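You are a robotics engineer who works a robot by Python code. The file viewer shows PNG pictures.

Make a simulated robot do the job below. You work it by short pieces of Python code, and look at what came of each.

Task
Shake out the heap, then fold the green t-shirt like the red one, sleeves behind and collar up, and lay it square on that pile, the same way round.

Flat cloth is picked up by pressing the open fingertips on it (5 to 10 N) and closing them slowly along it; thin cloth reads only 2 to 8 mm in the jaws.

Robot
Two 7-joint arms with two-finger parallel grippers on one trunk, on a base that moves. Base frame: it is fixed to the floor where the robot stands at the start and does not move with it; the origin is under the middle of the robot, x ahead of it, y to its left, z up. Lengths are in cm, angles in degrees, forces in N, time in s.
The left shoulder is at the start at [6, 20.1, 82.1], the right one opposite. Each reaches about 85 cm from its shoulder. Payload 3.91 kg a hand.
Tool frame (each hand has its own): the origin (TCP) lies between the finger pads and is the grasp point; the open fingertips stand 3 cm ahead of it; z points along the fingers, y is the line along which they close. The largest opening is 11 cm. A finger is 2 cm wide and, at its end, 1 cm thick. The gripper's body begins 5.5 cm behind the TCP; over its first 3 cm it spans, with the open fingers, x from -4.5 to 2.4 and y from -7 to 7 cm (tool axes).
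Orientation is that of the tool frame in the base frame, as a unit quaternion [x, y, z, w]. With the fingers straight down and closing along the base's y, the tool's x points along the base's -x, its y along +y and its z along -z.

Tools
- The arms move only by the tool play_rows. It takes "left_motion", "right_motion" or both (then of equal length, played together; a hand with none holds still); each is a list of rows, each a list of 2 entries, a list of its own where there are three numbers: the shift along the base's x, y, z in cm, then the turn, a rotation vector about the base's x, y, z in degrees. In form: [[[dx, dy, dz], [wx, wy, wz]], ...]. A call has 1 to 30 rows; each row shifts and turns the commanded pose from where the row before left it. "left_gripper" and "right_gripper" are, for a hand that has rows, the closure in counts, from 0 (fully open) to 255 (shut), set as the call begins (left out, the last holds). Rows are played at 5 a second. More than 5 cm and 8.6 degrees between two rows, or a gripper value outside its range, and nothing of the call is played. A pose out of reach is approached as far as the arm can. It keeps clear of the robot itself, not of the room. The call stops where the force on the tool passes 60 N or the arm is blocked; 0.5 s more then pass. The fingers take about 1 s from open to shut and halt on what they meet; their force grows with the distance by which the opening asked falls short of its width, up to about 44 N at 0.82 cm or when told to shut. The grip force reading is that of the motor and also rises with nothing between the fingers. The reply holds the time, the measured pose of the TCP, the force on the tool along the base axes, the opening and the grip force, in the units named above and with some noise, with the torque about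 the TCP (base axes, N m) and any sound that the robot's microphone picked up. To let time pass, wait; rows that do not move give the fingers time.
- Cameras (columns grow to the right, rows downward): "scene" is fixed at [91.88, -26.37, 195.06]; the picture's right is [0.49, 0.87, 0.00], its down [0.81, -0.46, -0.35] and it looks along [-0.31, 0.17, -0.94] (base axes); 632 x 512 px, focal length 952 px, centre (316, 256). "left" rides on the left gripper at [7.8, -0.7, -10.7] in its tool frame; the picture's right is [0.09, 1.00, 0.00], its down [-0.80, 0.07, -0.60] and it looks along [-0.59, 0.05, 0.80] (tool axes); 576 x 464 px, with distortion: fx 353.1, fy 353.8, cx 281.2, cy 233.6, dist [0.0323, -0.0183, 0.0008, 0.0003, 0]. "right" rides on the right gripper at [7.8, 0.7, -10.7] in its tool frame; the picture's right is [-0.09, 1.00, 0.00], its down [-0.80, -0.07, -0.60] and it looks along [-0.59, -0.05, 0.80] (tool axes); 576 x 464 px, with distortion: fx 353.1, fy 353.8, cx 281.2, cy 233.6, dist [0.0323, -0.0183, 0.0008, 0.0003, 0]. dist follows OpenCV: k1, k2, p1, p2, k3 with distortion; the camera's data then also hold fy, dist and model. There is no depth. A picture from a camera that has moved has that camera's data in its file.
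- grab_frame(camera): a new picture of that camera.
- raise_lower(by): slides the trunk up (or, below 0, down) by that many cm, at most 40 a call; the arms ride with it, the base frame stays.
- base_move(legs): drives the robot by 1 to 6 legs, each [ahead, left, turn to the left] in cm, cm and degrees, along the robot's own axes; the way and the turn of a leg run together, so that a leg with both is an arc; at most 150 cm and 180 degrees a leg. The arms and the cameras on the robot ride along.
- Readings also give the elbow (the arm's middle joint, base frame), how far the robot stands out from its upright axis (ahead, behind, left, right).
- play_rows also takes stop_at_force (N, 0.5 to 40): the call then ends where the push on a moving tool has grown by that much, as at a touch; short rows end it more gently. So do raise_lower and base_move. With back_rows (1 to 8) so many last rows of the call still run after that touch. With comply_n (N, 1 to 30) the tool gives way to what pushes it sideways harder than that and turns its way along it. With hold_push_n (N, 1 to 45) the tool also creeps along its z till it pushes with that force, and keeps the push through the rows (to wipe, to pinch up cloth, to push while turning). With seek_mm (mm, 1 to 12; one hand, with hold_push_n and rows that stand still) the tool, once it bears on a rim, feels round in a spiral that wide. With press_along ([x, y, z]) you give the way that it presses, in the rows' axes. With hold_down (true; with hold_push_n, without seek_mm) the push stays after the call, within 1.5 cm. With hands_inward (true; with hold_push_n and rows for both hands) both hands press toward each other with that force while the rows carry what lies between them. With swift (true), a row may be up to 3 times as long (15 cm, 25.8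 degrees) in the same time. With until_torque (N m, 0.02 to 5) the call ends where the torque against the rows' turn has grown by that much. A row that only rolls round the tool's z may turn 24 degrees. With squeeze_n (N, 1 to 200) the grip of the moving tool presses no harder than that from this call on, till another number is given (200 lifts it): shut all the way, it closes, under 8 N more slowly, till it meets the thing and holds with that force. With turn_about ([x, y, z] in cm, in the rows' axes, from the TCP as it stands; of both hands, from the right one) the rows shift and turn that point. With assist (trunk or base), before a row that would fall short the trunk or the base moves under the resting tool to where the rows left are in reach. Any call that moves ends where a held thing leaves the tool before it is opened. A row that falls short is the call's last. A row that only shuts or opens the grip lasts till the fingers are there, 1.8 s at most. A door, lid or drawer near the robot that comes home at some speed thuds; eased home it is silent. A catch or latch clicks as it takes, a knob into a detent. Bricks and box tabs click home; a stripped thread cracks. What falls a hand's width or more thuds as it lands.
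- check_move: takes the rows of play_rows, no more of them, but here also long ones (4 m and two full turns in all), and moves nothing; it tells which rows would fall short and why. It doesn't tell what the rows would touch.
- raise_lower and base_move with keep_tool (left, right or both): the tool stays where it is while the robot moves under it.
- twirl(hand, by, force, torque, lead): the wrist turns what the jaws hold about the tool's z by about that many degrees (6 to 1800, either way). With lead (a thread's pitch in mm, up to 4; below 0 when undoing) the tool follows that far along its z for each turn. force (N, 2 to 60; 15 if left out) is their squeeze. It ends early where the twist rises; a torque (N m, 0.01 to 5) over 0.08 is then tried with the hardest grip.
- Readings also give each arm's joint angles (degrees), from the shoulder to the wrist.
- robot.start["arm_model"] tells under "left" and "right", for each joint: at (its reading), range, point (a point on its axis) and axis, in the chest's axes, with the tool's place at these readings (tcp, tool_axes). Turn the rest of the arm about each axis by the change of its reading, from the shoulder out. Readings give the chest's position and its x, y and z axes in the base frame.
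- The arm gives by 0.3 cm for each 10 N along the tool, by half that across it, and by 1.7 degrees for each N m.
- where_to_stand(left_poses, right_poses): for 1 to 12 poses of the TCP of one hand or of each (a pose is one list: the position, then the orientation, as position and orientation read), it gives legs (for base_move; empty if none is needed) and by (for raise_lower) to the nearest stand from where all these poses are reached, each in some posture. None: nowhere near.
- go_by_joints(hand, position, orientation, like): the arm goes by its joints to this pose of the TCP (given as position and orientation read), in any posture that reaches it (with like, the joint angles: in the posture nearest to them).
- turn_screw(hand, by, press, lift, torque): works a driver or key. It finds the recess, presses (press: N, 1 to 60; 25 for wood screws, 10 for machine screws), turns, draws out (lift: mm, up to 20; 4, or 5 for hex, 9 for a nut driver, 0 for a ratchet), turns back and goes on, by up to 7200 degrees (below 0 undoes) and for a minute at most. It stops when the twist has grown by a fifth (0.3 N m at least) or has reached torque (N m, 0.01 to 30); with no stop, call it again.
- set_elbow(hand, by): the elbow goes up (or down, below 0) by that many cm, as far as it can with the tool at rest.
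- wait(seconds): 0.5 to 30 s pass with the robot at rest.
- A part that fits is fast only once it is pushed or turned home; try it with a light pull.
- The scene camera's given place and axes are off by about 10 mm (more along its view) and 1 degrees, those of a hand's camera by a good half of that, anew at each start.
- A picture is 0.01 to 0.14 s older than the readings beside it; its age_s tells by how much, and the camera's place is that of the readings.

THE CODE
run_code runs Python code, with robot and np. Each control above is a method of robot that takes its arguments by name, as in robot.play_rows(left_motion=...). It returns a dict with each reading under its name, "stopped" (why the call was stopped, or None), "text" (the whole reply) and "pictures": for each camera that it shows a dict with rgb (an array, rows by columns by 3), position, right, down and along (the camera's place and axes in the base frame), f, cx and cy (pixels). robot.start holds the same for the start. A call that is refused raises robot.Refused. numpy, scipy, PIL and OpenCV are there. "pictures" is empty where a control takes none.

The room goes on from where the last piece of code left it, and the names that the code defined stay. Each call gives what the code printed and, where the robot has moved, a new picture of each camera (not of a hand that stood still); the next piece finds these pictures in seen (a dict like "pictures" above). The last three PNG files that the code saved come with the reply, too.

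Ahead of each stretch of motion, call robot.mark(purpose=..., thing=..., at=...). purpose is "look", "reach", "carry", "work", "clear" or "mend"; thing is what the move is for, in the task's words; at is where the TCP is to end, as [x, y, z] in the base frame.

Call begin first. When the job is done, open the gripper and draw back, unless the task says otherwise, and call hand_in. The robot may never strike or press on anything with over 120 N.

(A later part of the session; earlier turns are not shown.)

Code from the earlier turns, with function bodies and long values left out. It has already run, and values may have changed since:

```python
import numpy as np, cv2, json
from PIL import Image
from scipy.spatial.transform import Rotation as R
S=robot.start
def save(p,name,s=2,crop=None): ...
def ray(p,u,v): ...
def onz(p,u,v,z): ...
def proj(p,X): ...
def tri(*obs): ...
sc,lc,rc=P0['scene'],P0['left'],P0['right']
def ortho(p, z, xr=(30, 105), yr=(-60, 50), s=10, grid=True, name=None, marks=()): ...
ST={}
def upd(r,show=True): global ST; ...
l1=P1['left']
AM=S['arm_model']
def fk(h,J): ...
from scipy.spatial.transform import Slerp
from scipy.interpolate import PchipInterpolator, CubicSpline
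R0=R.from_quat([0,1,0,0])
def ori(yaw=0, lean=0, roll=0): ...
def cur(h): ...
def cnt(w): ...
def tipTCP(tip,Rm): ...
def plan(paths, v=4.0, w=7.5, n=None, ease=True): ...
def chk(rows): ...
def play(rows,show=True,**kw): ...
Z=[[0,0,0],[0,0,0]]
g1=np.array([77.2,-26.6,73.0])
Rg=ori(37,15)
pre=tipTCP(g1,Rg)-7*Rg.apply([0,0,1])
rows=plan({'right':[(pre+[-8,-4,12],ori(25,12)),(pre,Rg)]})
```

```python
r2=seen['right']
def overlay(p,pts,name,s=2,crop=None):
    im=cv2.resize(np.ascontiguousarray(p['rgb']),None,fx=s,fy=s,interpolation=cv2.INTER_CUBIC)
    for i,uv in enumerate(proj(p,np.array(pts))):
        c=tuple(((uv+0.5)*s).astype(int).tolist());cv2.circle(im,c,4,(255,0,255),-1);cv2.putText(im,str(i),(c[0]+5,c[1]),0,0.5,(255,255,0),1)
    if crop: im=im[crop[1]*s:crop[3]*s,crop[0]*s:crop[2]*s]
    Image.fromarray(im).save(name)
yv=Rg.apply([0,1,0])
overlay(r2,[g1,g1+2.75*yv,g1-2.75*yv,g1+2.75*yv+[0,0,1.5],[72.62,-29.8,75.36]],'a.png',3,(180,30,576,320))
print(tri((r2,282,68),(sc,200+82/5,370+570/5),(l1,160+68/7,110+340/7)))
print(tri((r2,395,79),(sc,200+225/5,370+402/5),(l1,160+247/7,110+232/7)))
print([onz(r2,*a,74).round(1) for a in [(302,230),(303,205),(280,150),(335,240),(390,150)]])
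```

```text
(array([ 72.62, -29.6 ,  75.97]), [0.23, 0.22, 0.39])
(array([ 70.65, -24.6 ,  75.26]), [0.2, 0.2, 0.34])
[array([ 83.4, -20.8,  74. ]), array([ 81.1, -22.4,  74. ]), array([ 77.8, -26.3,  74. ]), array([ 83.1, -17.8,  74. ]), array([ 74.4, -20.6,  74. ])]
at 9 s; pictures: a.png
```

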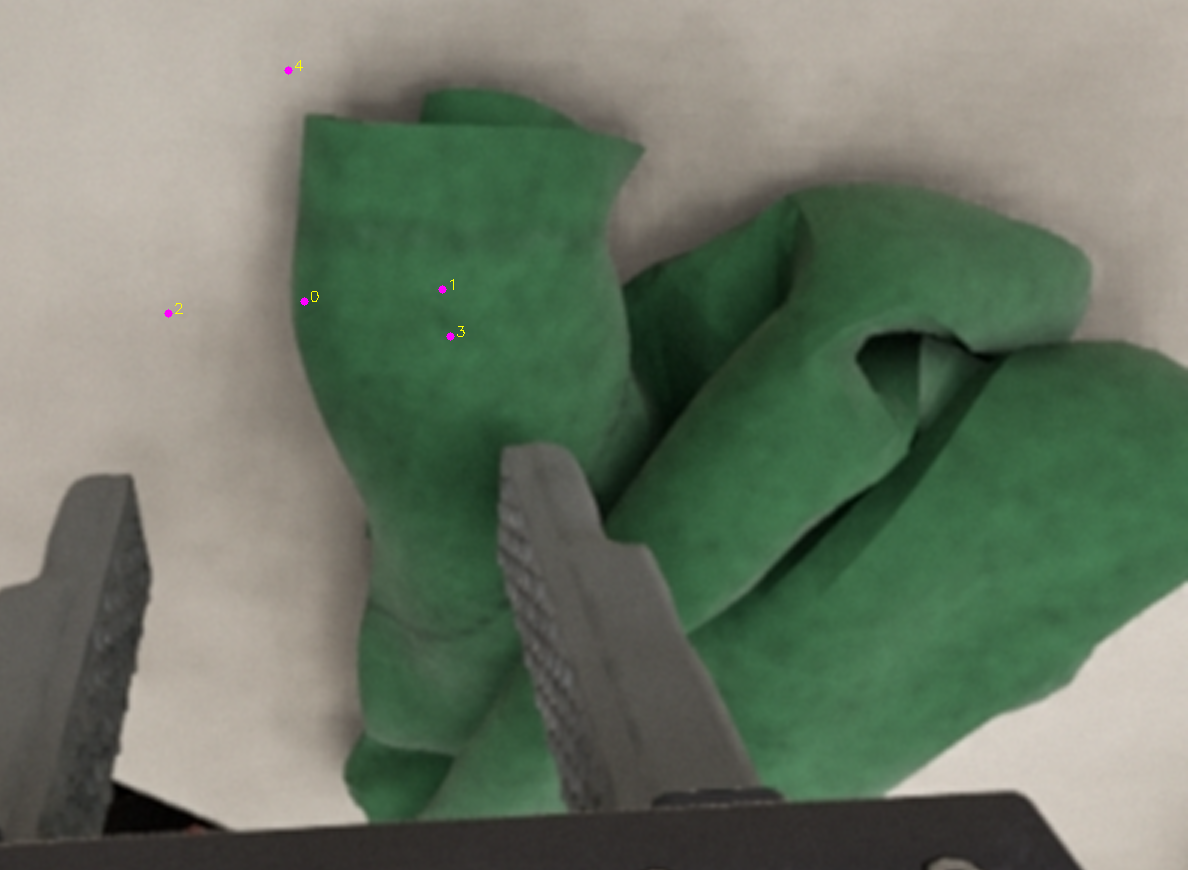

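```python
g1=np.array([77.5,-25.9,73.0])
robot.mark(purpose='reach',thing='sleeve of the green t-shirt',at=tipTCP(g1,Rg).round(1).tolist())
rows=plan({'right':[(tipTCP(g1+[0,0,2.5],Rg),Rg),(tipTCP(g1+[0,0,-1.5],Rg),Rg)]},v=1.5,ease=False)
r=play(rows,stop_at_force=4)
print('tip',cur('right')[0]+3*cur('right')[1].apply([0,0,1]))
```

```text
t 11.7 stopped stopped in row 5 (right hand): the force on the tool changed by as much as was asked; the commanded pose now lies on the row's line, as far along as the tool got
  left [56.14, -7.75, 123.97] [0.108, 0.994, 0.0, -0.001] F [0.1, 0.1, -0.2] open 11.02 g 0.0 J [-32.7, 25.9, 3.1, 54.1, -18.9, 111.0, 30.5]
  right [76.77, -26.33, 78.77] [-0.314, 0.94, 0.043, 0.125] F [0.0, -0.8, 2.8] open 5.51 g 0.0 J [-3.8, 73.9, 12.3, 48.4, -27.2, 51.9, -28.9]
  ["right joints allow a turn about the tool's z of: [230.0, -150.0]", "stopped in row 5 (right hand): the force on the tool changed by as much as was asked; the commanded pose now lies on the row's line, as far along as the tool got"]
tip [ 77.39419398 -25.8518222   75.87487861]
at 12 s; pictures: scene, right
```

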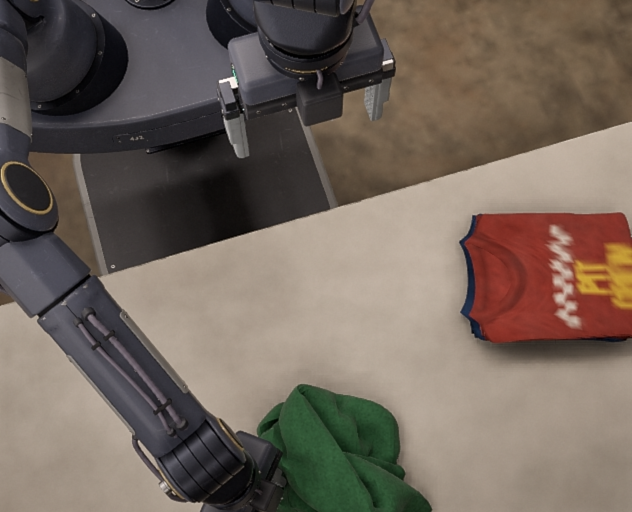

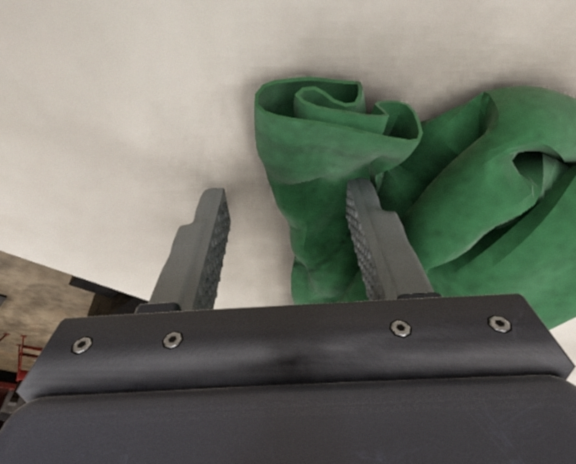

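```python
def tip(h): p,q=cur(h);return (p+3*q.apply([0,0,1])).round(2)
r=upd(robot.play_rows(right_motion=[Z]*4,hold_push_n=7,press_along=[0,0,-1]));print(tip('right'))
r=upd(robot.play_rows(right_motion=[Z]*8,right_gripper=255,squeeze_n=7,hold_push_n=7,press_along=[0,0,-1]));print(tip('right'))
```

```text
t 12.8 stopped None
  left [56.12, -7.75, 123.98] [0.108, 0.994, 0.0, -0.001] F [0.2, 0.1, -0.3] open 11.02 g 0.1 J [-32.7, 25.9, 3.1, 54.1, -18.9, 111.0, 30.5]
  right [76.86, -26.32, 78.67] [-0.314, 0.94, 0.043, 0.125] F [-0.7, -0.9, 6.5] open 5.51 g 0.0 J [-3.7, 74.3, 12.4, 47.8, -27.1, 52.1, -29.2]
  ["right joints allow a turn about the tool's z of: [230.0, -150.0]"]
[ 77.48 -25.84  75.77]
t 18.1 stopped None
  left [56.12, -7.73, 123.98] [0.108, 0.994, 0.0, -0.001] F [0.2, 0.1, -0.2] open 11.02 g 0.1 J [-32.7, 26.0, 3.1, 54.0, -18.9, 111.0, 30.5]
  right [76.89, -26.29, 78.62] [-0.315, 0.94, 0.042, 0.125] F [-0.8, 0.4, 7.4] open 0.5 g 5.2 J [-3.8, 74.4, 12.2, 47.8, -27.1, 52.0, -29.3]
  ["right joints allow a turn about the tool's z of: [230.0, -150.0]"]
[ 77.52 -25.82  75.72]
at 18 s; pictures: scene, right
```

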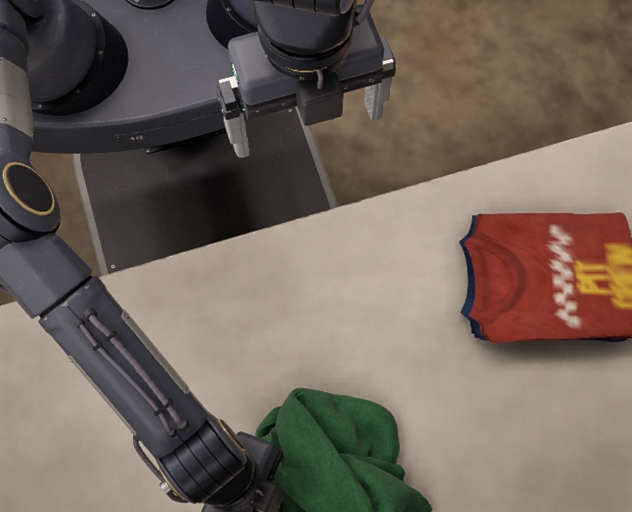

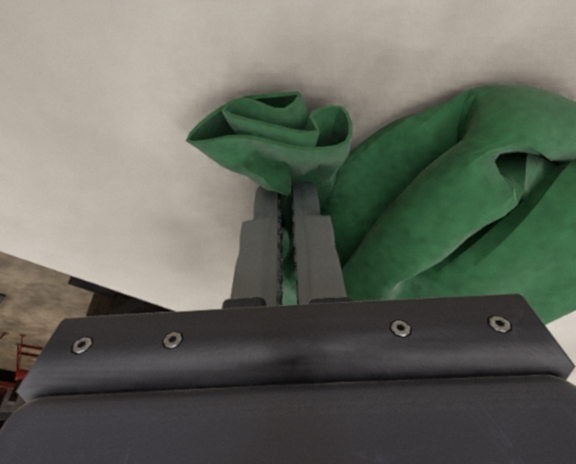

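```python
ZT=75.0
rows=plan({'right':[([76,-26,90],ori(42,12,-10)),([71,-25,112],ori(62,5,-40)),([64,-25,133],ori(78,0,-62))],
           'left':[([56.5,-4,121],ori(-26,11)),([57.5,0,114],ori(-53,32)),([58,2,108],ori(-77,50))]},v=3.5)
chk(rows)
```

```text
check 18 every row is in reach
at 18 s; pictures: scene
```

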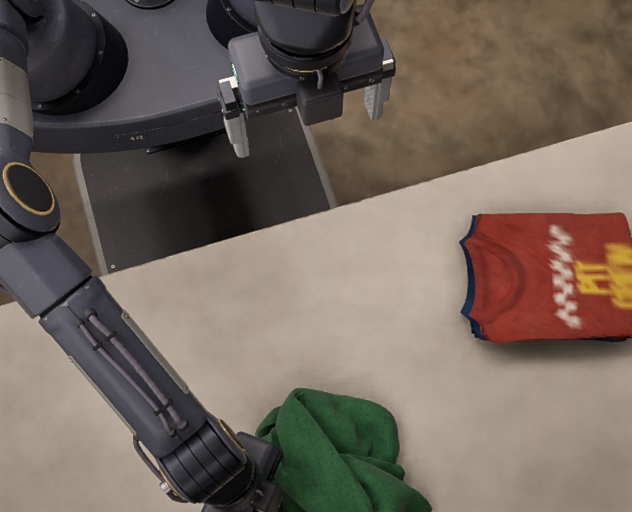

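```python
robot.mark(purpose='work',thing='green t-shirt: lift it out of the heap',at=[64,-25,133])
rows2={k:[Z,Z]+v for k,v in rows.items()}
r=play(rows2,right_gripper=255,squeeze_n=200)
```

```text
t 23.3 stopped None
  left [57.86, 2.0, 108.03] [0.564, 0.709, -0.264, 0.332] F [0.1, -0.2, 0.1] open 11.02 g 0.0 J [-4.3, 3.4, -14.0, 108.5, 36.0, 57.1, -95.1]
  right [63.98, -25.03, 132.65] [-0.54, 0.666, -0.401, 0.321] F [0.2, 0.5, -0.4] open 0.32 g 43.8 J [-36.6, 16.0, 5.0, 72.5, -58.4, 57.1, -43.6]
  ["left joints allow a turn about the tool's z of: [70.0, -260.0]", "right joints allow a turn about the tool's z of: [220.0, -130.0]"]
at 23 s; pictures: scene, right, left
```

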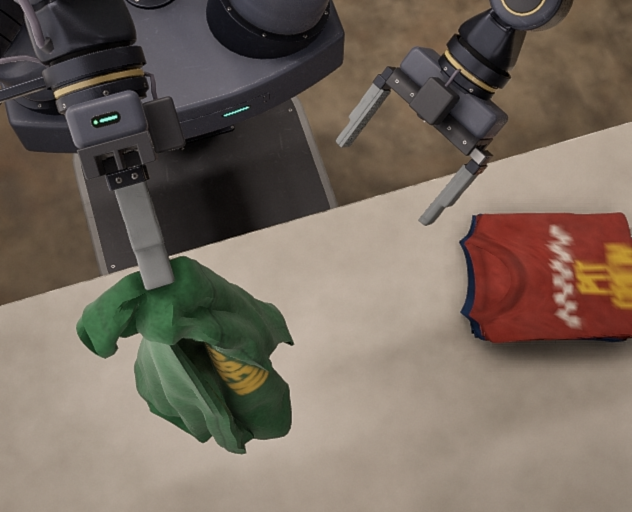

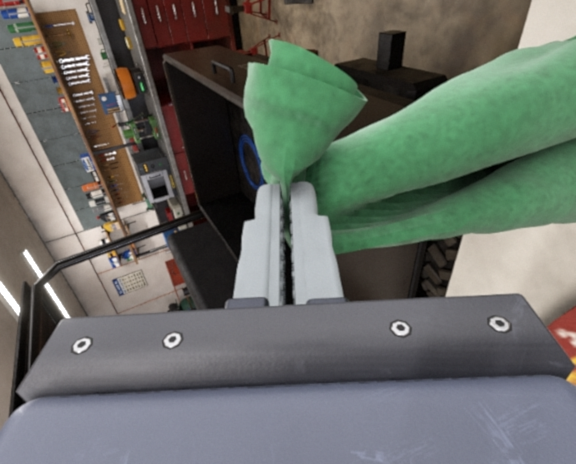

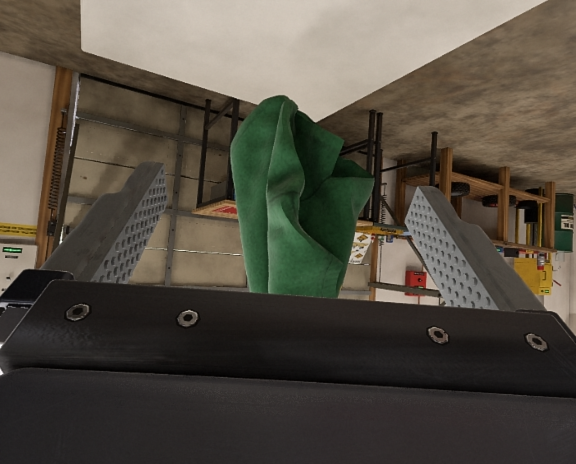

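```python
P3=dict(seen)
def up(p,name,s,crop,rot=0,gamma=0.75):
    im=p['rgb'][crop[1]:crop[3],crop[0]:crop[2]]
    im=(255*(im/255.)**gamma).astype(np.uint8)
    im=cv2.resize(im,None,fx=s,fy=s,interpolation=cv2.INTER_CUBIC)
    if rot: im=np.rot90(im,rot)
    Image.fromarray(np.ascontiguousarray(im)).save(name)
l3=robot.grab_frame(camera='left')['pictures']['left'];s3=robot.grab_frame(camera='scene')['pictures']['scene']
up(l3,'a.png',5,(210,85,400,305),2);up(s3,'b.png',5,(65,240,310,465))
for uv in [(280,96),(374,178),(300,295)]:
    o,d=ray(l3,*uv);t=(-25-o[1])/d[1];print(o+t*d)
```

```text
[ 64.3310532 -25.         90.1084566]
[ 77.38796513 -25.          98.24845867]
[ 68.45966832 -25.         113.33266393]
at 26 s; pictures: a.png, b.png
```

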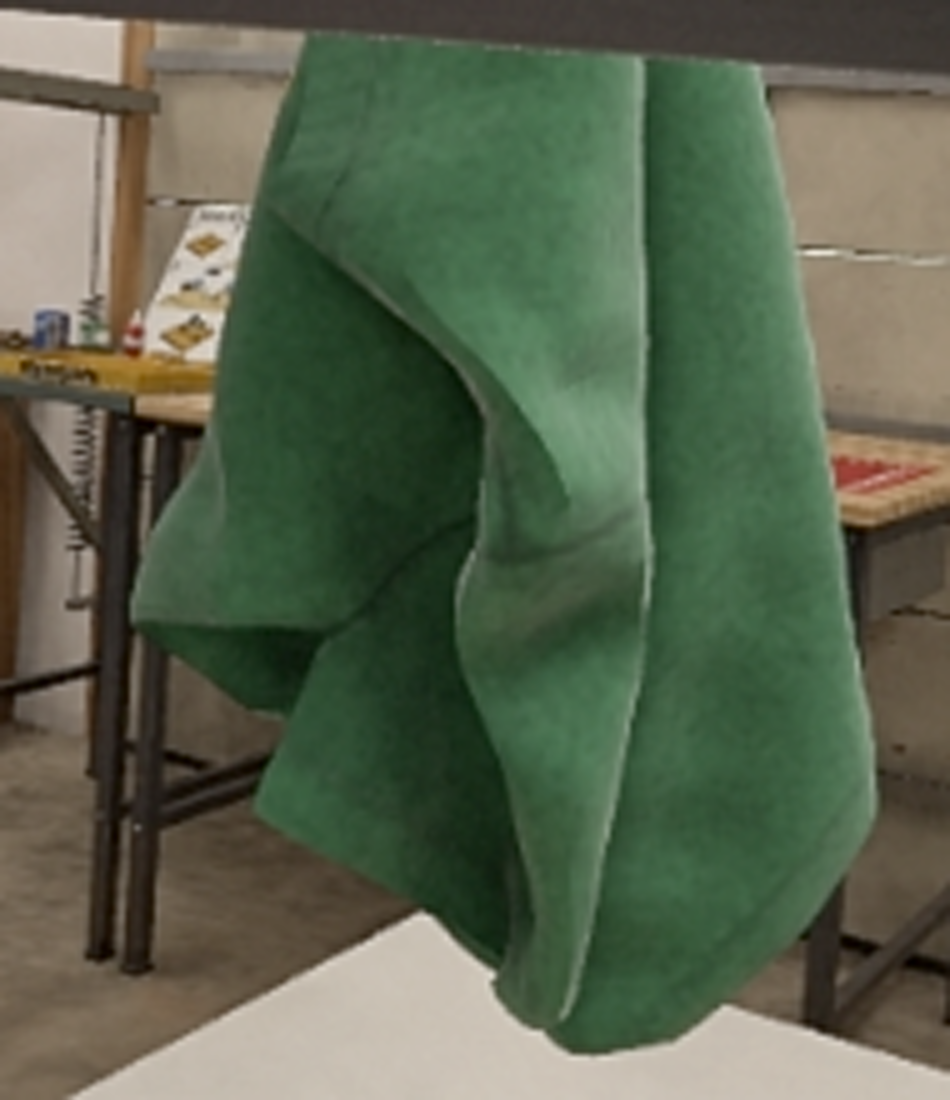

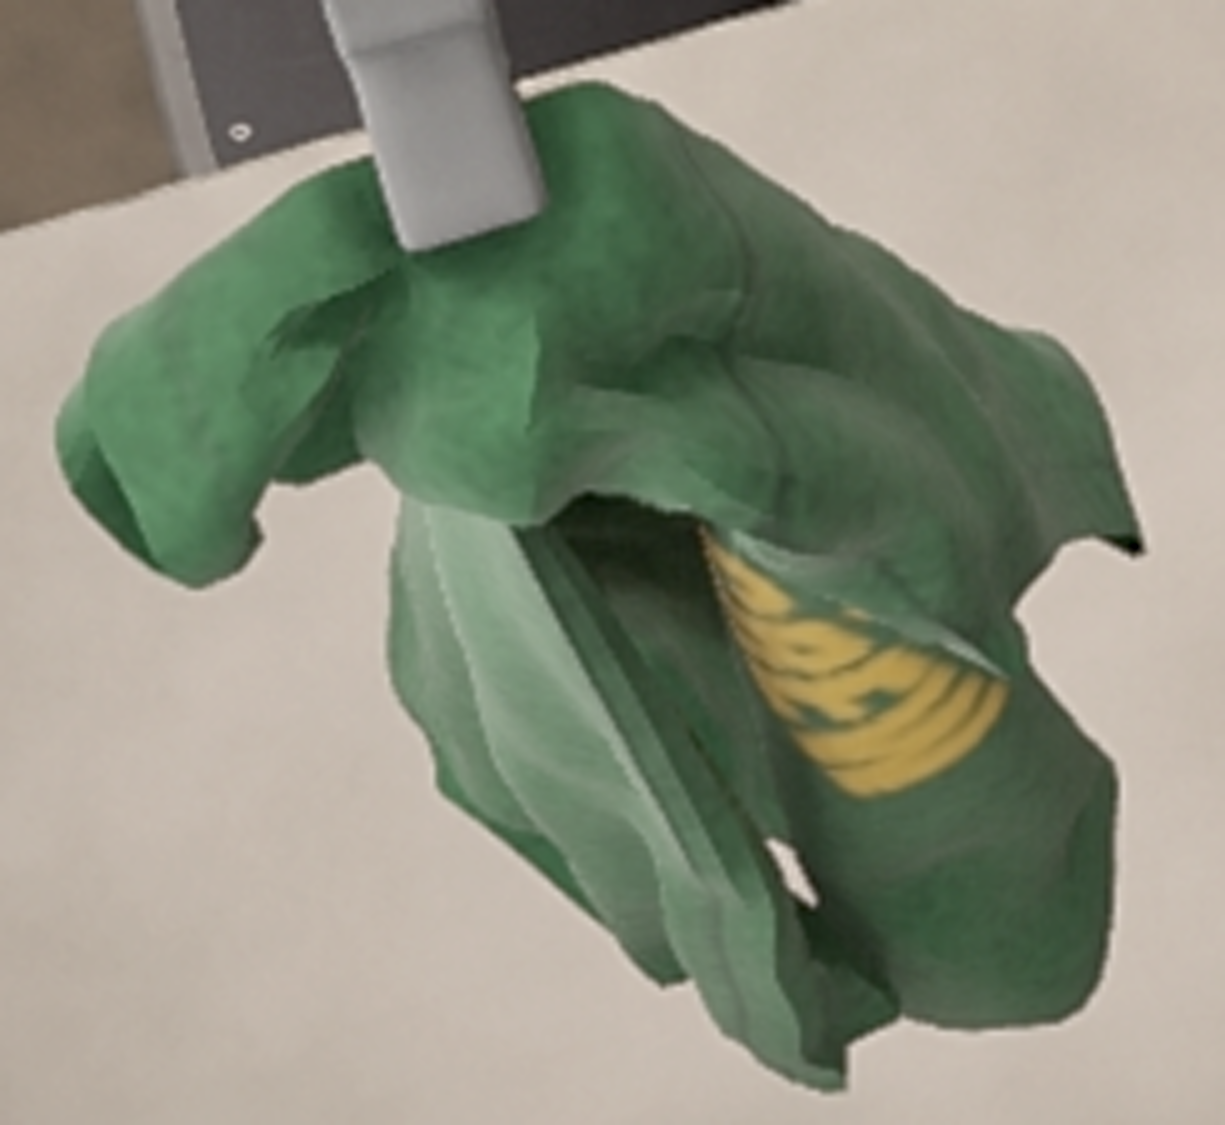

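```python
def epi(pa,uvs,pb,name,s,crop,tr=(15,60),step=2.5):
    im=pb['rgb'][crop[1]:crop[3],crop[0]:crop[2]]
    im=(255*(im/255.)**0.75).astype(np.uint8)
    im=cv2.resize(im,None,fx=s,fy=s,interpolation=cv2.INTER_CUBIC)
    cols=[(255,0,0),(0,0,255),(255,0,255),(0,255,255),(255,255,0),(255,128,0),(255,255,255),(0,0,0)]
    for i,uv in enumerate(uvs):
        o,d=ray(pa,*uv)
        for t in np.arange(tr[0],tr[1]+.1,step):
            q=(proj(pb,o+t*d)[0]-crop[:2]+0.5)*s
            c=(int(q[0]),int(q[1]));cv2.circle(im,c,3,cols[i%8],-1)
            if abs(t/5-round(t/5))<1e-6: cv2.putText(im,f'{t:.0f}',(c[0]+4,c[1]-3),0,0.4,cols[i%8],1)
    Image.fromarray(im).save(name)
fl=lambda x,y:(400-x/5-.5,305-y/5-.5)
uvs=[fl(270,200),fl(475,560),fl(650,520),fl(495,985),fl(135,620),fl(255,810),fl(870,810)]
epi(l3,uvs,s3,'b.png',5,(65,240,330,465),tr=(25,55))
for uv in uvs:
    o,d=ray(l3,*uv);print([(o+t*d).round(1).tolist() for t in (30,35,40,45)])
```

```text
[[67.7, -12.2, 109.2], [69.9, -16.7, 109.3], [72.2, -21.2, 109.4], [74.4, -25.6, 109.4]]
[[64.1, -13.2, 103.5], [65.7, -17.9, 102.6], [67.3, -22.5, 101.7], [68.9, -27.1, 100.8]]
[[61.3, -14.2, 104.3], [62.5, -19.0, 103.6], [63.7, -23.8, 102.8], [64.8, -28.6, 102.0]]
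[[62.7, -11.6, 97.0], [64.1, -16.0, 95.1], [65.5, -20.4, 93.1], [66.9, -24.8, 91.1]]
[[68.9, -10.7, 102.3], [71.4, -14.9, 101.2], [73.8, -19.2, 100.1], [76.3, -23.4, 99.0]]
[[66.7, -11.0, 99.4], [68.8, -15.3, 97.9], [70.9, -19.5, 96.3], [73.0, -23.8, 94.7]]
[[57.2, -13.9, 100.1], [57.7, -18.7, 98.6], [58.2, -23.4, 97.1], [58.7, -28.2, 95.7]]
at 26 s; pictures: b.png
```

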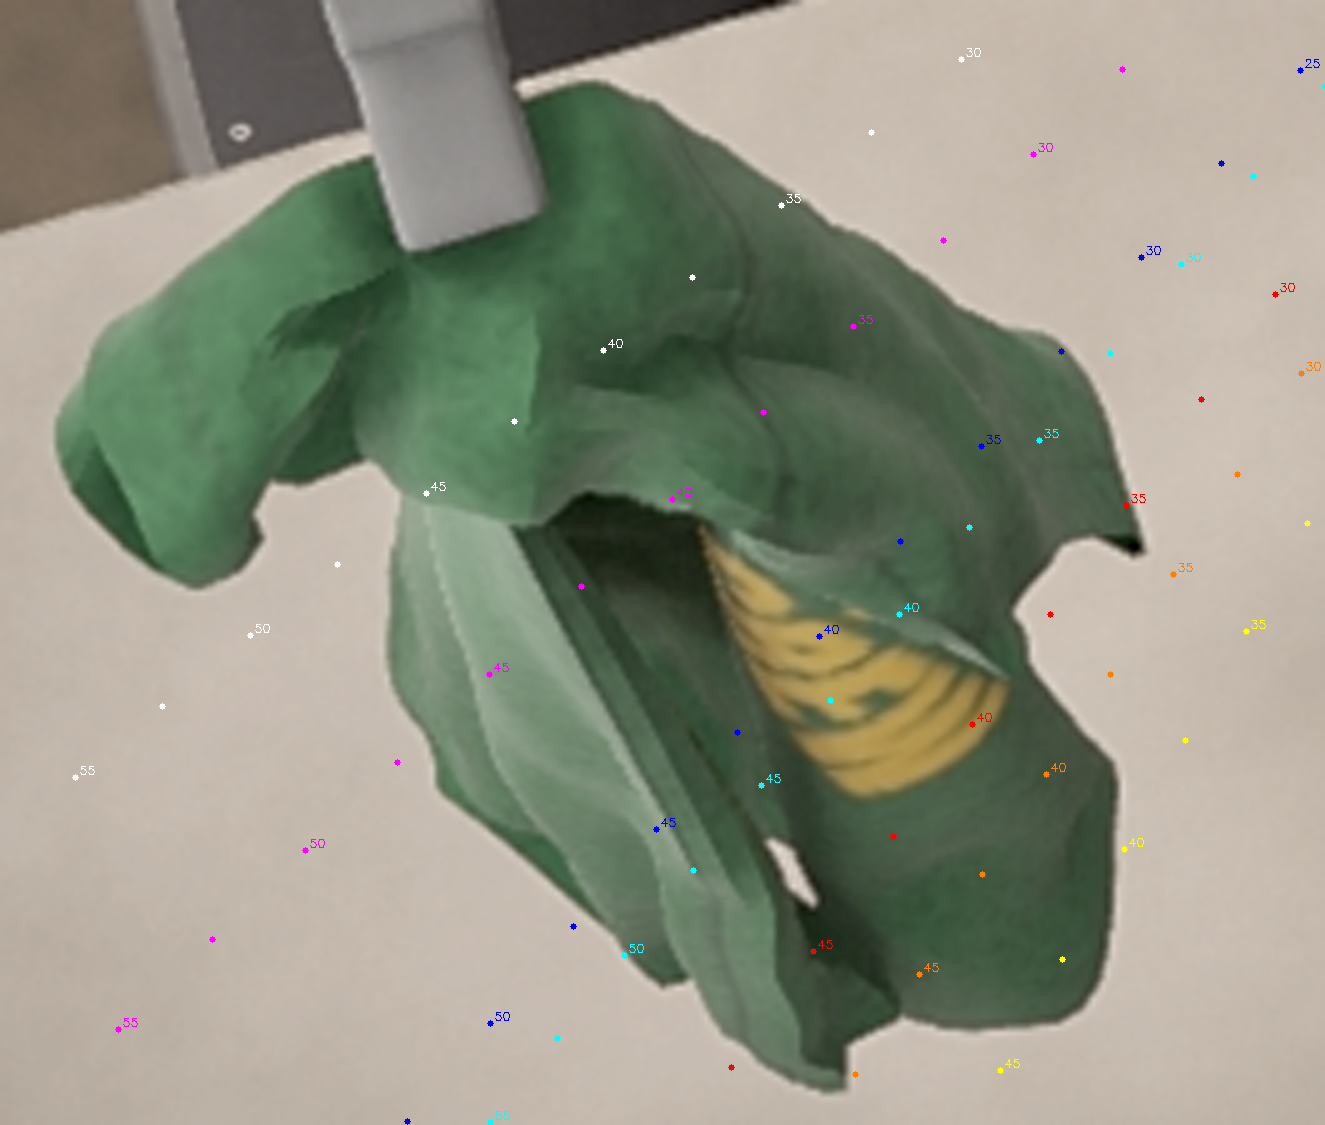

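```python
Rl=ori(-76,68);G=np.array([63.8,-15.5,98.5])
pre=G-10*Rl.apply([0,0,1])
rows=plan({'left':[(pre,Rl)]},v=3)
print(pre)
robot.mark(purpose='reach',thing='second sleeve of the green t-shirt',at=G.tolist())
r=play(rows,left_gripper=cnt(6.5))
l4=robot.grab_frame(camera='left')['pictures']['left']
up(l4,'a.png',3,(130,0,450,310),2)
```

```text
[ 61.55693924  -6.50357468 102.24606593]
t 27.3 stopped None
  left [61.59, -6.47, 102.26] [0.511, 0.653, -0.345, 0.44] F [0.1, 0.0, -0.2] open 6.48 g 0.2 J [1.4, 20.9, -7.1, 112.9, 73.2, 49.8, -129.6]
  right [63.97, -25.04, 132.63] [-0.54, 0.666, -0.401, 0.322] F [0.5, 0.3, -0.9] open 0.32 g 44.5 J [-36.6, 15.9, 5.0, 72.6, -58.5, 57.1, -43.5]
  ["left joints allow a turn about the tool's z of: [40.0, -300.0]"]
at 27 s; pictures: scene, left, a.png
```

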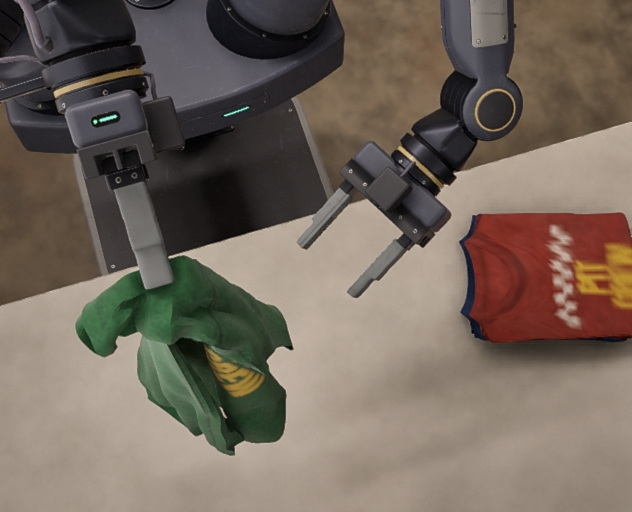

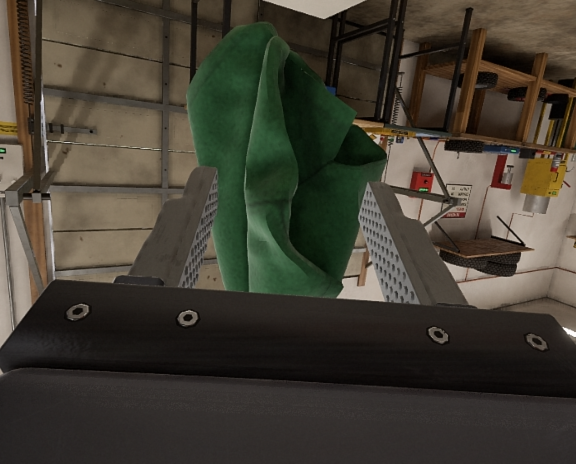

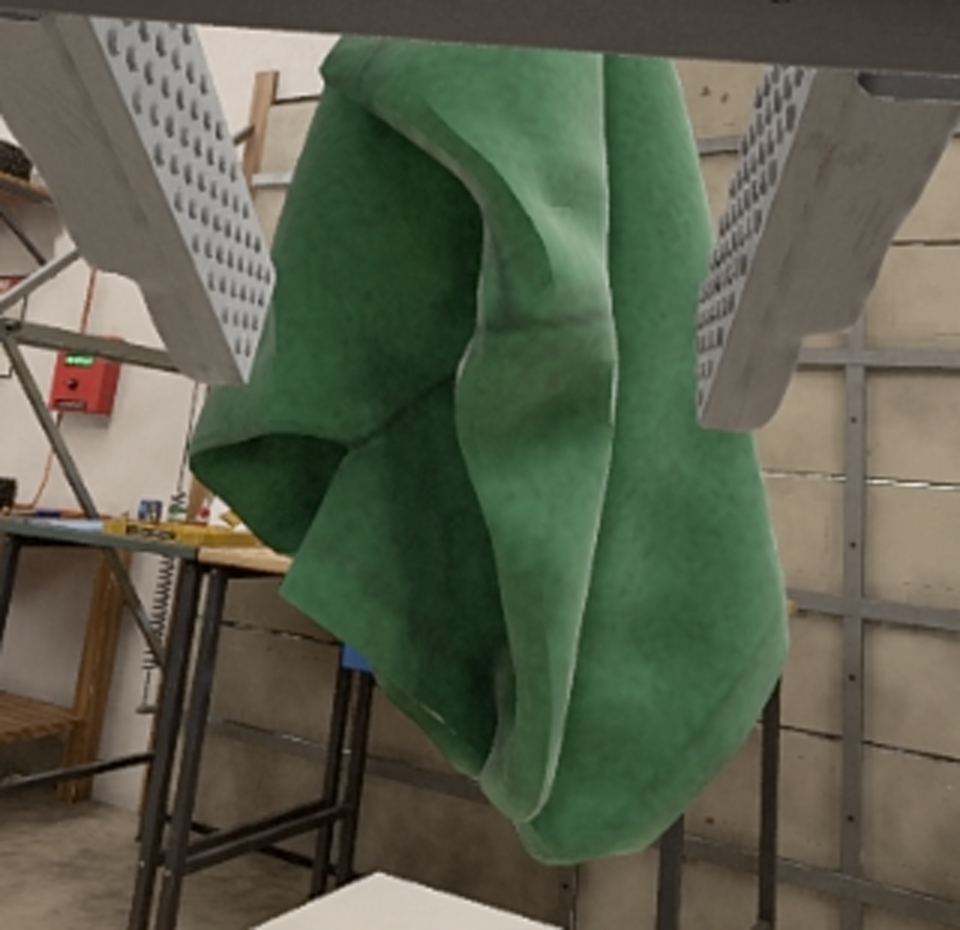

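```python
f4=lambda x,y:(450-x/3-.5,310-y/3-.5)
s4=seen['scene']
for nm,a,b in [('collar',(270,200),(322,72)),('seamL',(478,560),(478,328)),('seamR',(645,520),(612,322)),('cuff',(540,1028),(520,822)),('cuffL',(495,985),(482,782)),('hem',(135,620),(192,455)),('hem2',(255,810),(280,595)),('crease',(570,500),(553,280))]:
    print(nm,tri((l3,*fl(*a)),(l4,*f4(*b))))
print(tri((l4,*f4(322,72)),(s4,291.5,348)))
zt=Rl.apply([0,0,1]);yt=Rl.apply([0,1,0])
overlay(l4,[G,G+1.5*zt,G+3*zt,G+3*zt+3.25*yt,G+3*zt-3.25*yt],'a.png',3,(130,0,450,310))
```

```text
collar (array([ 70.27, -17.42, 109.32]), [0.04, 0.04])
seamL (array([ 65.28, -17.  , 102.74]), [0.03, 0.03])
seamR (array([ 62.71, -19.63, 103.44]), [0.03, 0.03])
cuff (array([ 64.76, -21.91,  91.63]), [0.11, 0.11])
cuffL (array([ 65.89, -22.11,  92.3 ]), [0.15, 0.15])
hem (array([ 75.08, -21.61,  99.51]), [0.13, 0.13])
hem2 (array([ 70.75, -19.56,  96.3 ]), [0.14, 0.14])
crease (array([ 63.72, -17.52, 104.  ]), [0.01, 0.01])
(array([ 70.32, -16.99, 109.12]), [0.29, 0.29])
at 27 s; pictures: a.png
```

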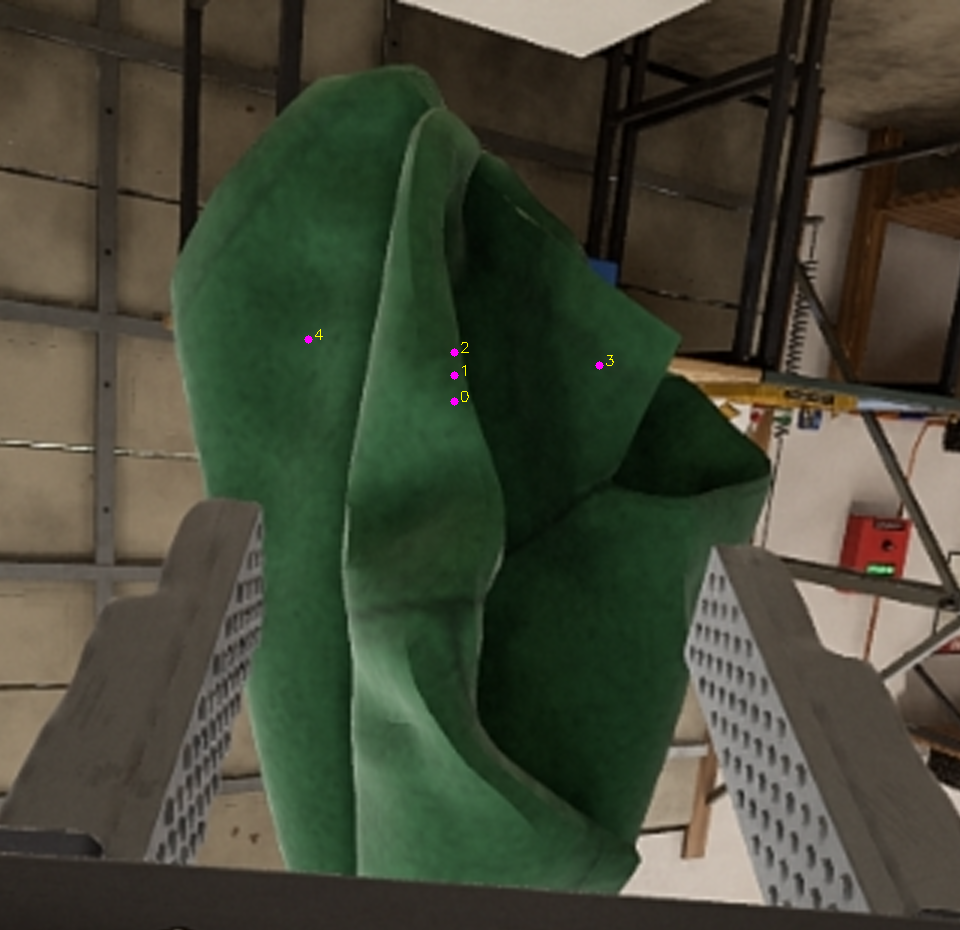

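```python
G=tipTCP([64.7,-21.0,99.3],Rl)
robot.mark(purpose='reach',thing='second sleeve of the green t-shirt',at=G.round(1).tolist())
rows=plan({'left':[(G-5*zt,Rl),(G,Rl)]},v=2.5)
r=play(rows,left_gripper=cnt(5.5))
up(robot.grab_frame(camera='left')['pictures']['left'],'a.png',3,(130,0,450,310),2)
```

```text
t 29.3 stopped None
  left [63.97, -18.4, 100.45] [0.509, 0.655, -0.344, 0.44] F [0.1, -0.5, -0.2] open 5.47 g 0.0 J [-7.4, 34.0, 0.8, 104.8, 85.6, 35.6, -133.0]
  right [63.95, -25.07, 132.64] [-0.54, 0.666, -0.401, 0.322] F [0.1, 0.5, -0.6] open 0.32 g 43.1 J [-36.6, 15.9, 5.0, 72.7, -58.5, 57.1, -43.5]
  ["left joints allow a turn about the tool's z of: [40.0, -300.0]"]
at 29 s; pictures: scene, left, a.png
```

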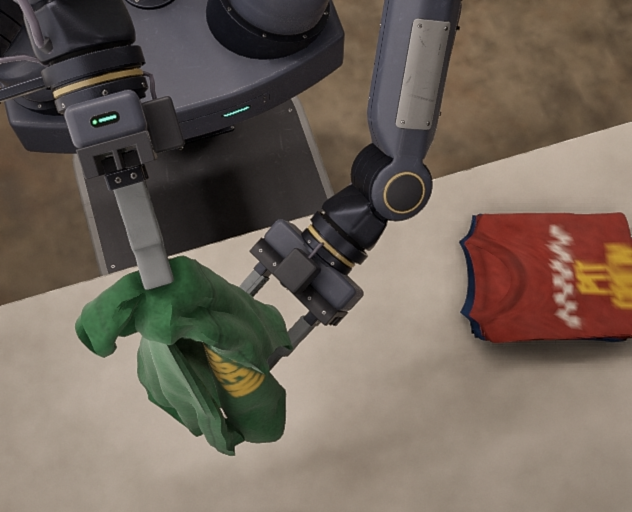

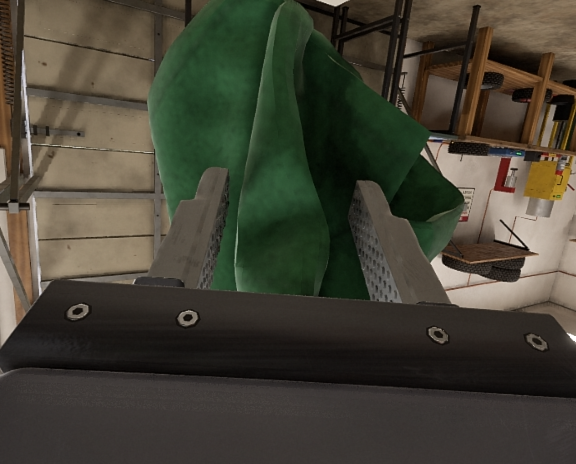

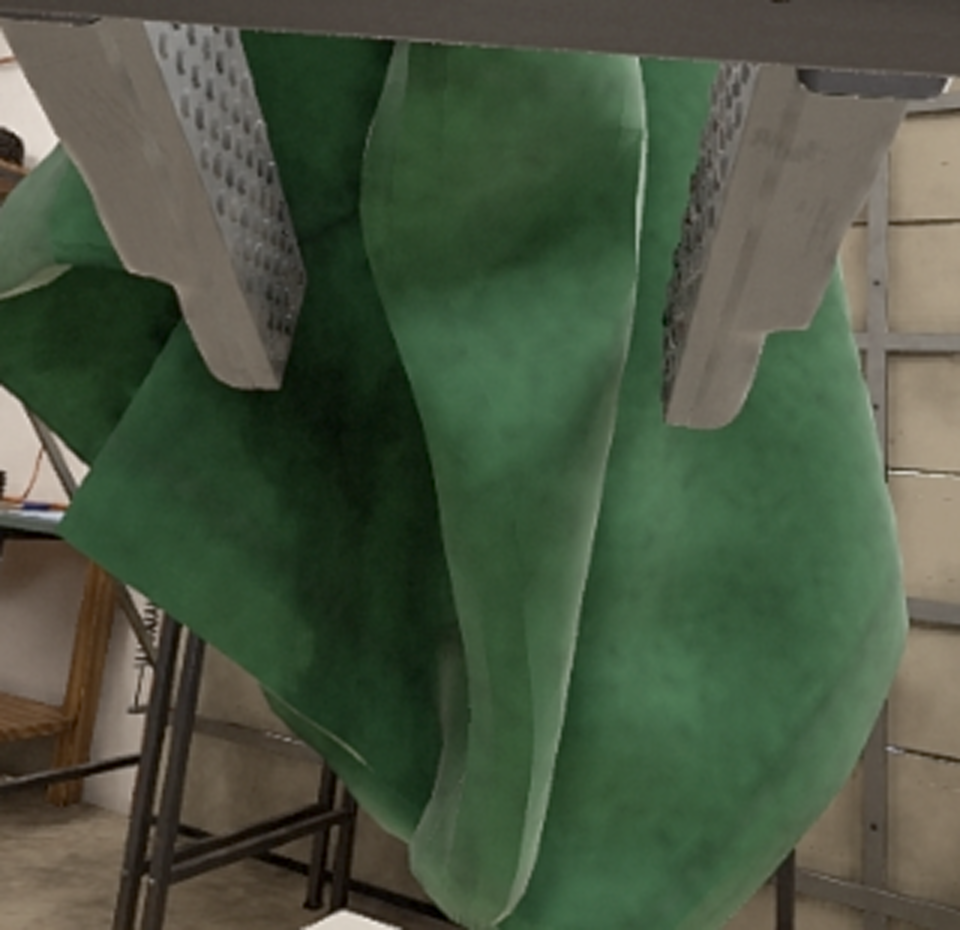

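```python
r=upd(robot.play_rows(left_motion=[Z]*3,left_gripper=255))
TA=np.radians(-12.3);U=np.array([np.cos(TA),np.sin(TA),0]);V=np.array([-np.sin(TA),np.cos(TA),0]);W=np.array([0,0,1.])
def T(u,v,z): return u*U+v*V+z*W
def toT(p): return np.array([p@U,p@V,p[2]]).round(2)
def oT(yaw=0,lean=0,roll=0): return ori(yaw-12.3,lean,roll)
print(toT(tip('left')),toT(tip('right')),np.linalg.norm(tip('left')-tip('right')))
c0=(tip('left')+tip('right'))/2;c1=T(62,-11,120)
d0=(tip('left')-tip('right'));d0/=np.linalg.norm(d0)
RL1=oT(-90,10,50);RR1=oT(90,10,-50)
sl=Slerp([0,1],R.concatenate([cur('left')[1],RL1]));sr=Slerp([0,1],R.concatenate([cur('right')[1],RR1]))
wl=[];wr=[]
ang=np.arccos(d0@V)
for s in [.25,.5,.75,1]:
    d=(np.sin((1-s)*ang)*d0+np.sin(s*ang)*V)/np.sin(ang);c=c0+(c1-c0)*s
    wl.append((tipTCP(c+15.8*d,sl(s)),sl(s)));wr.append((tipTCP(c-15.8*d,sr(s)),sr(s)))
rows=plan({'left':wl,'right':wr},v=3,w=6);chk(rows)
```

```text
t 30.8 stopped None
  left [63.97, -18.4, 100.43] [0.508, 0.656, -0.344, 0.439] F [0.2, -0.4, -0.3] open 0.29 g 43.6 J [-7.4, 34.0, 0.8, 104.8, 85.3, 35.6, -132.6]
  right [63.96, -25.08, 132.63] [-0.54, 0.667, -0.402, 0.321] F [0.4, 0.2, -0.6] open 0.32 g 43.3 J [-36.6, 15.9, 5.0, 72.6, -58.5, 57.1, -43.5]
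  ["left joints allow a turn about the tool's z of: [40.0, -300.0]"]
[67.66 -6.83 99.3 ] [ 70.48 -10.89 131.22] 32.2994133073652
check 13 every row is in reach
at 31 s; pictures: scene, left
```

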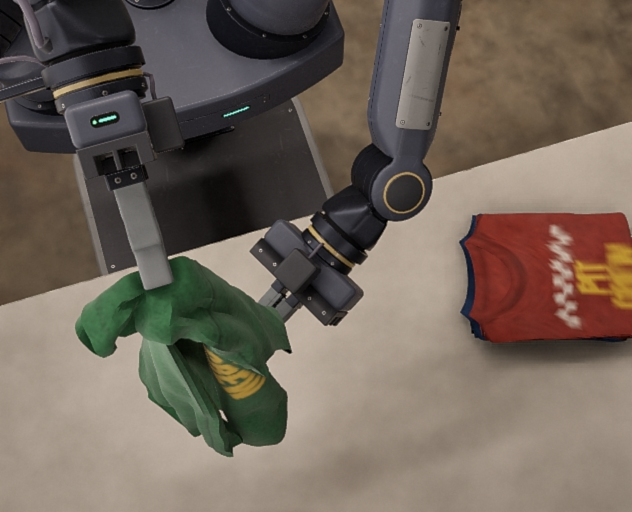

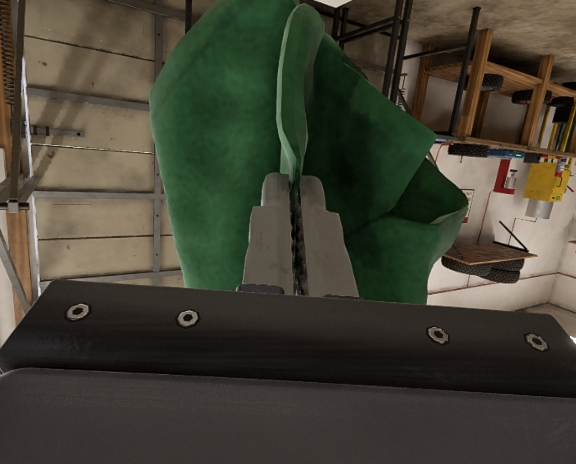

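```python
robot.mark(purpose='work',thing='green t-shirt: spread it between both hands',at=wl[-1][0].round(1).tolist())
r=play(rows)
```

```text
t 34.6 stopped None
  left [59.55, -7.42, 121.95] [0.729, 0.535, 0.202, 0.378] F [-0.2, 0.3, -0.9] open 0.29 g 44.2 J [-57.4, 0.9, -22.5, 99.1, -40.6, 46.1, -49.4]
  right [52.59, -39.39, 121.93] [-0.592, 0.68, -0.28, 0.329] F [0.1, 0.4, -0.1] open 0.32 g 43.7 J [-19.2, -9.2, -7.1, 99.6, -19.1, 42.4, -83.6]
  ["left joints allow a turn about the tool's z of: [120.0, -220.0]", "right joints allow a turn about the tool's z of: [270.0, -90.0]"]
at 35 s; pictures: scene, right, left
```

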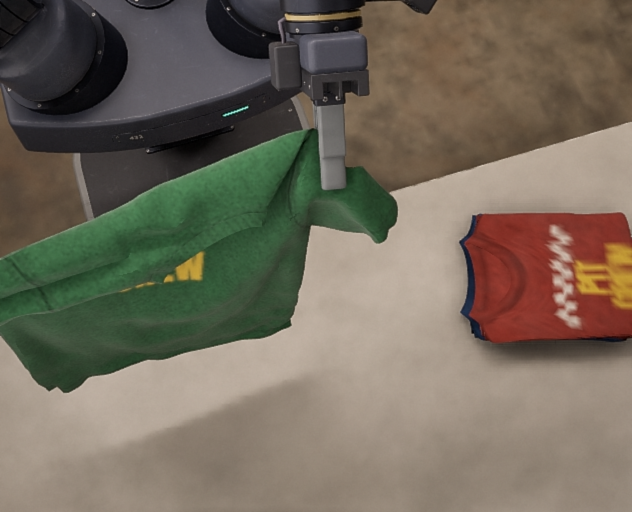

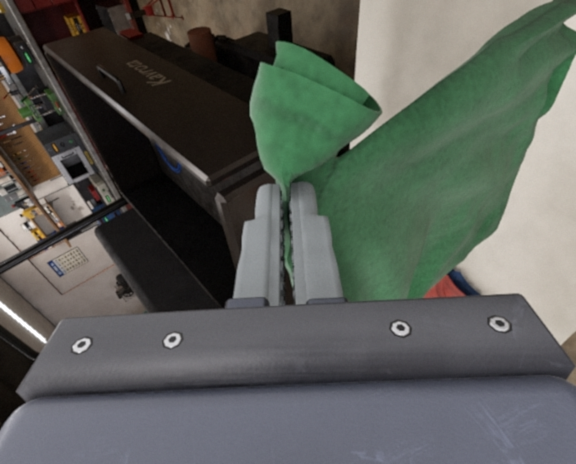

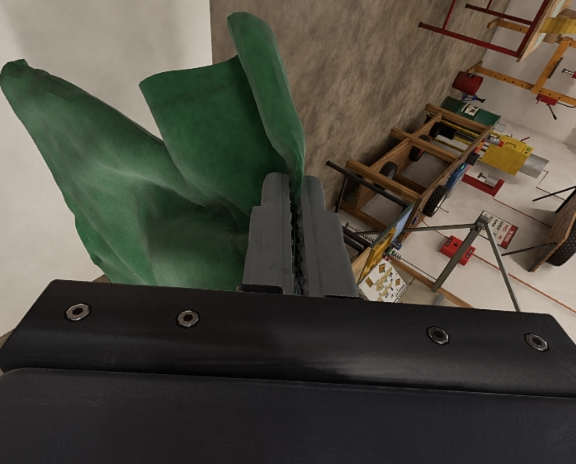

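```python
P5={k:robot.grab_frame(camera=k)['pictures'][k] for k in('scene','left','right')}
up(P5['scene'],'a.png',3,(0,100,410,410))
up(P5['left'],'b.png',3,(0,0,340,300))
up(P5['right'],'c.png',3,(230,0,576,310))
print(toT(tri((P5['scene'],291,324),(P5['right'],575,10))[0]),tri((P5['scene'],291,324),(P5['right'],575,10)))
print(toT(tri((P5['scene'],55,390),(P5['left'],10,65))[0]),tri((P5['scene'],55,390),(P5['left'],10,65)))
print(toT(tri((P5['scene'],291,324),(P5['left'],10,65))[0]),tri((P5['scene'],291,324),(P5['left'],10,65)))
print(toT(tri((P5['scene'],55,390),(P5['right'],575,10))[0]),tri((P5['scene'],55,390),(P5['right'],575,10)))
```

```text
[63.68 -9.34 69.84] (array([ 60.23, -22.69,  69.84]), [11.81, 11.81])
[ 63.33 -18.94  71.01] (array([ 57.84, -32.  ,  71.01]), [12.31, 12.31])
[ 6.304e+01 -2.000e-02  8.609e+01] (array([ 61.59, -13.45,  86.09]), [0.85, 0.85])
[ 63.14 -26.66  88.46] (array([ 56.01, -39.5 ,  88.46]), [0.96, 0.96])
at 36 s; pictures: a.png, b.png, c.png
```

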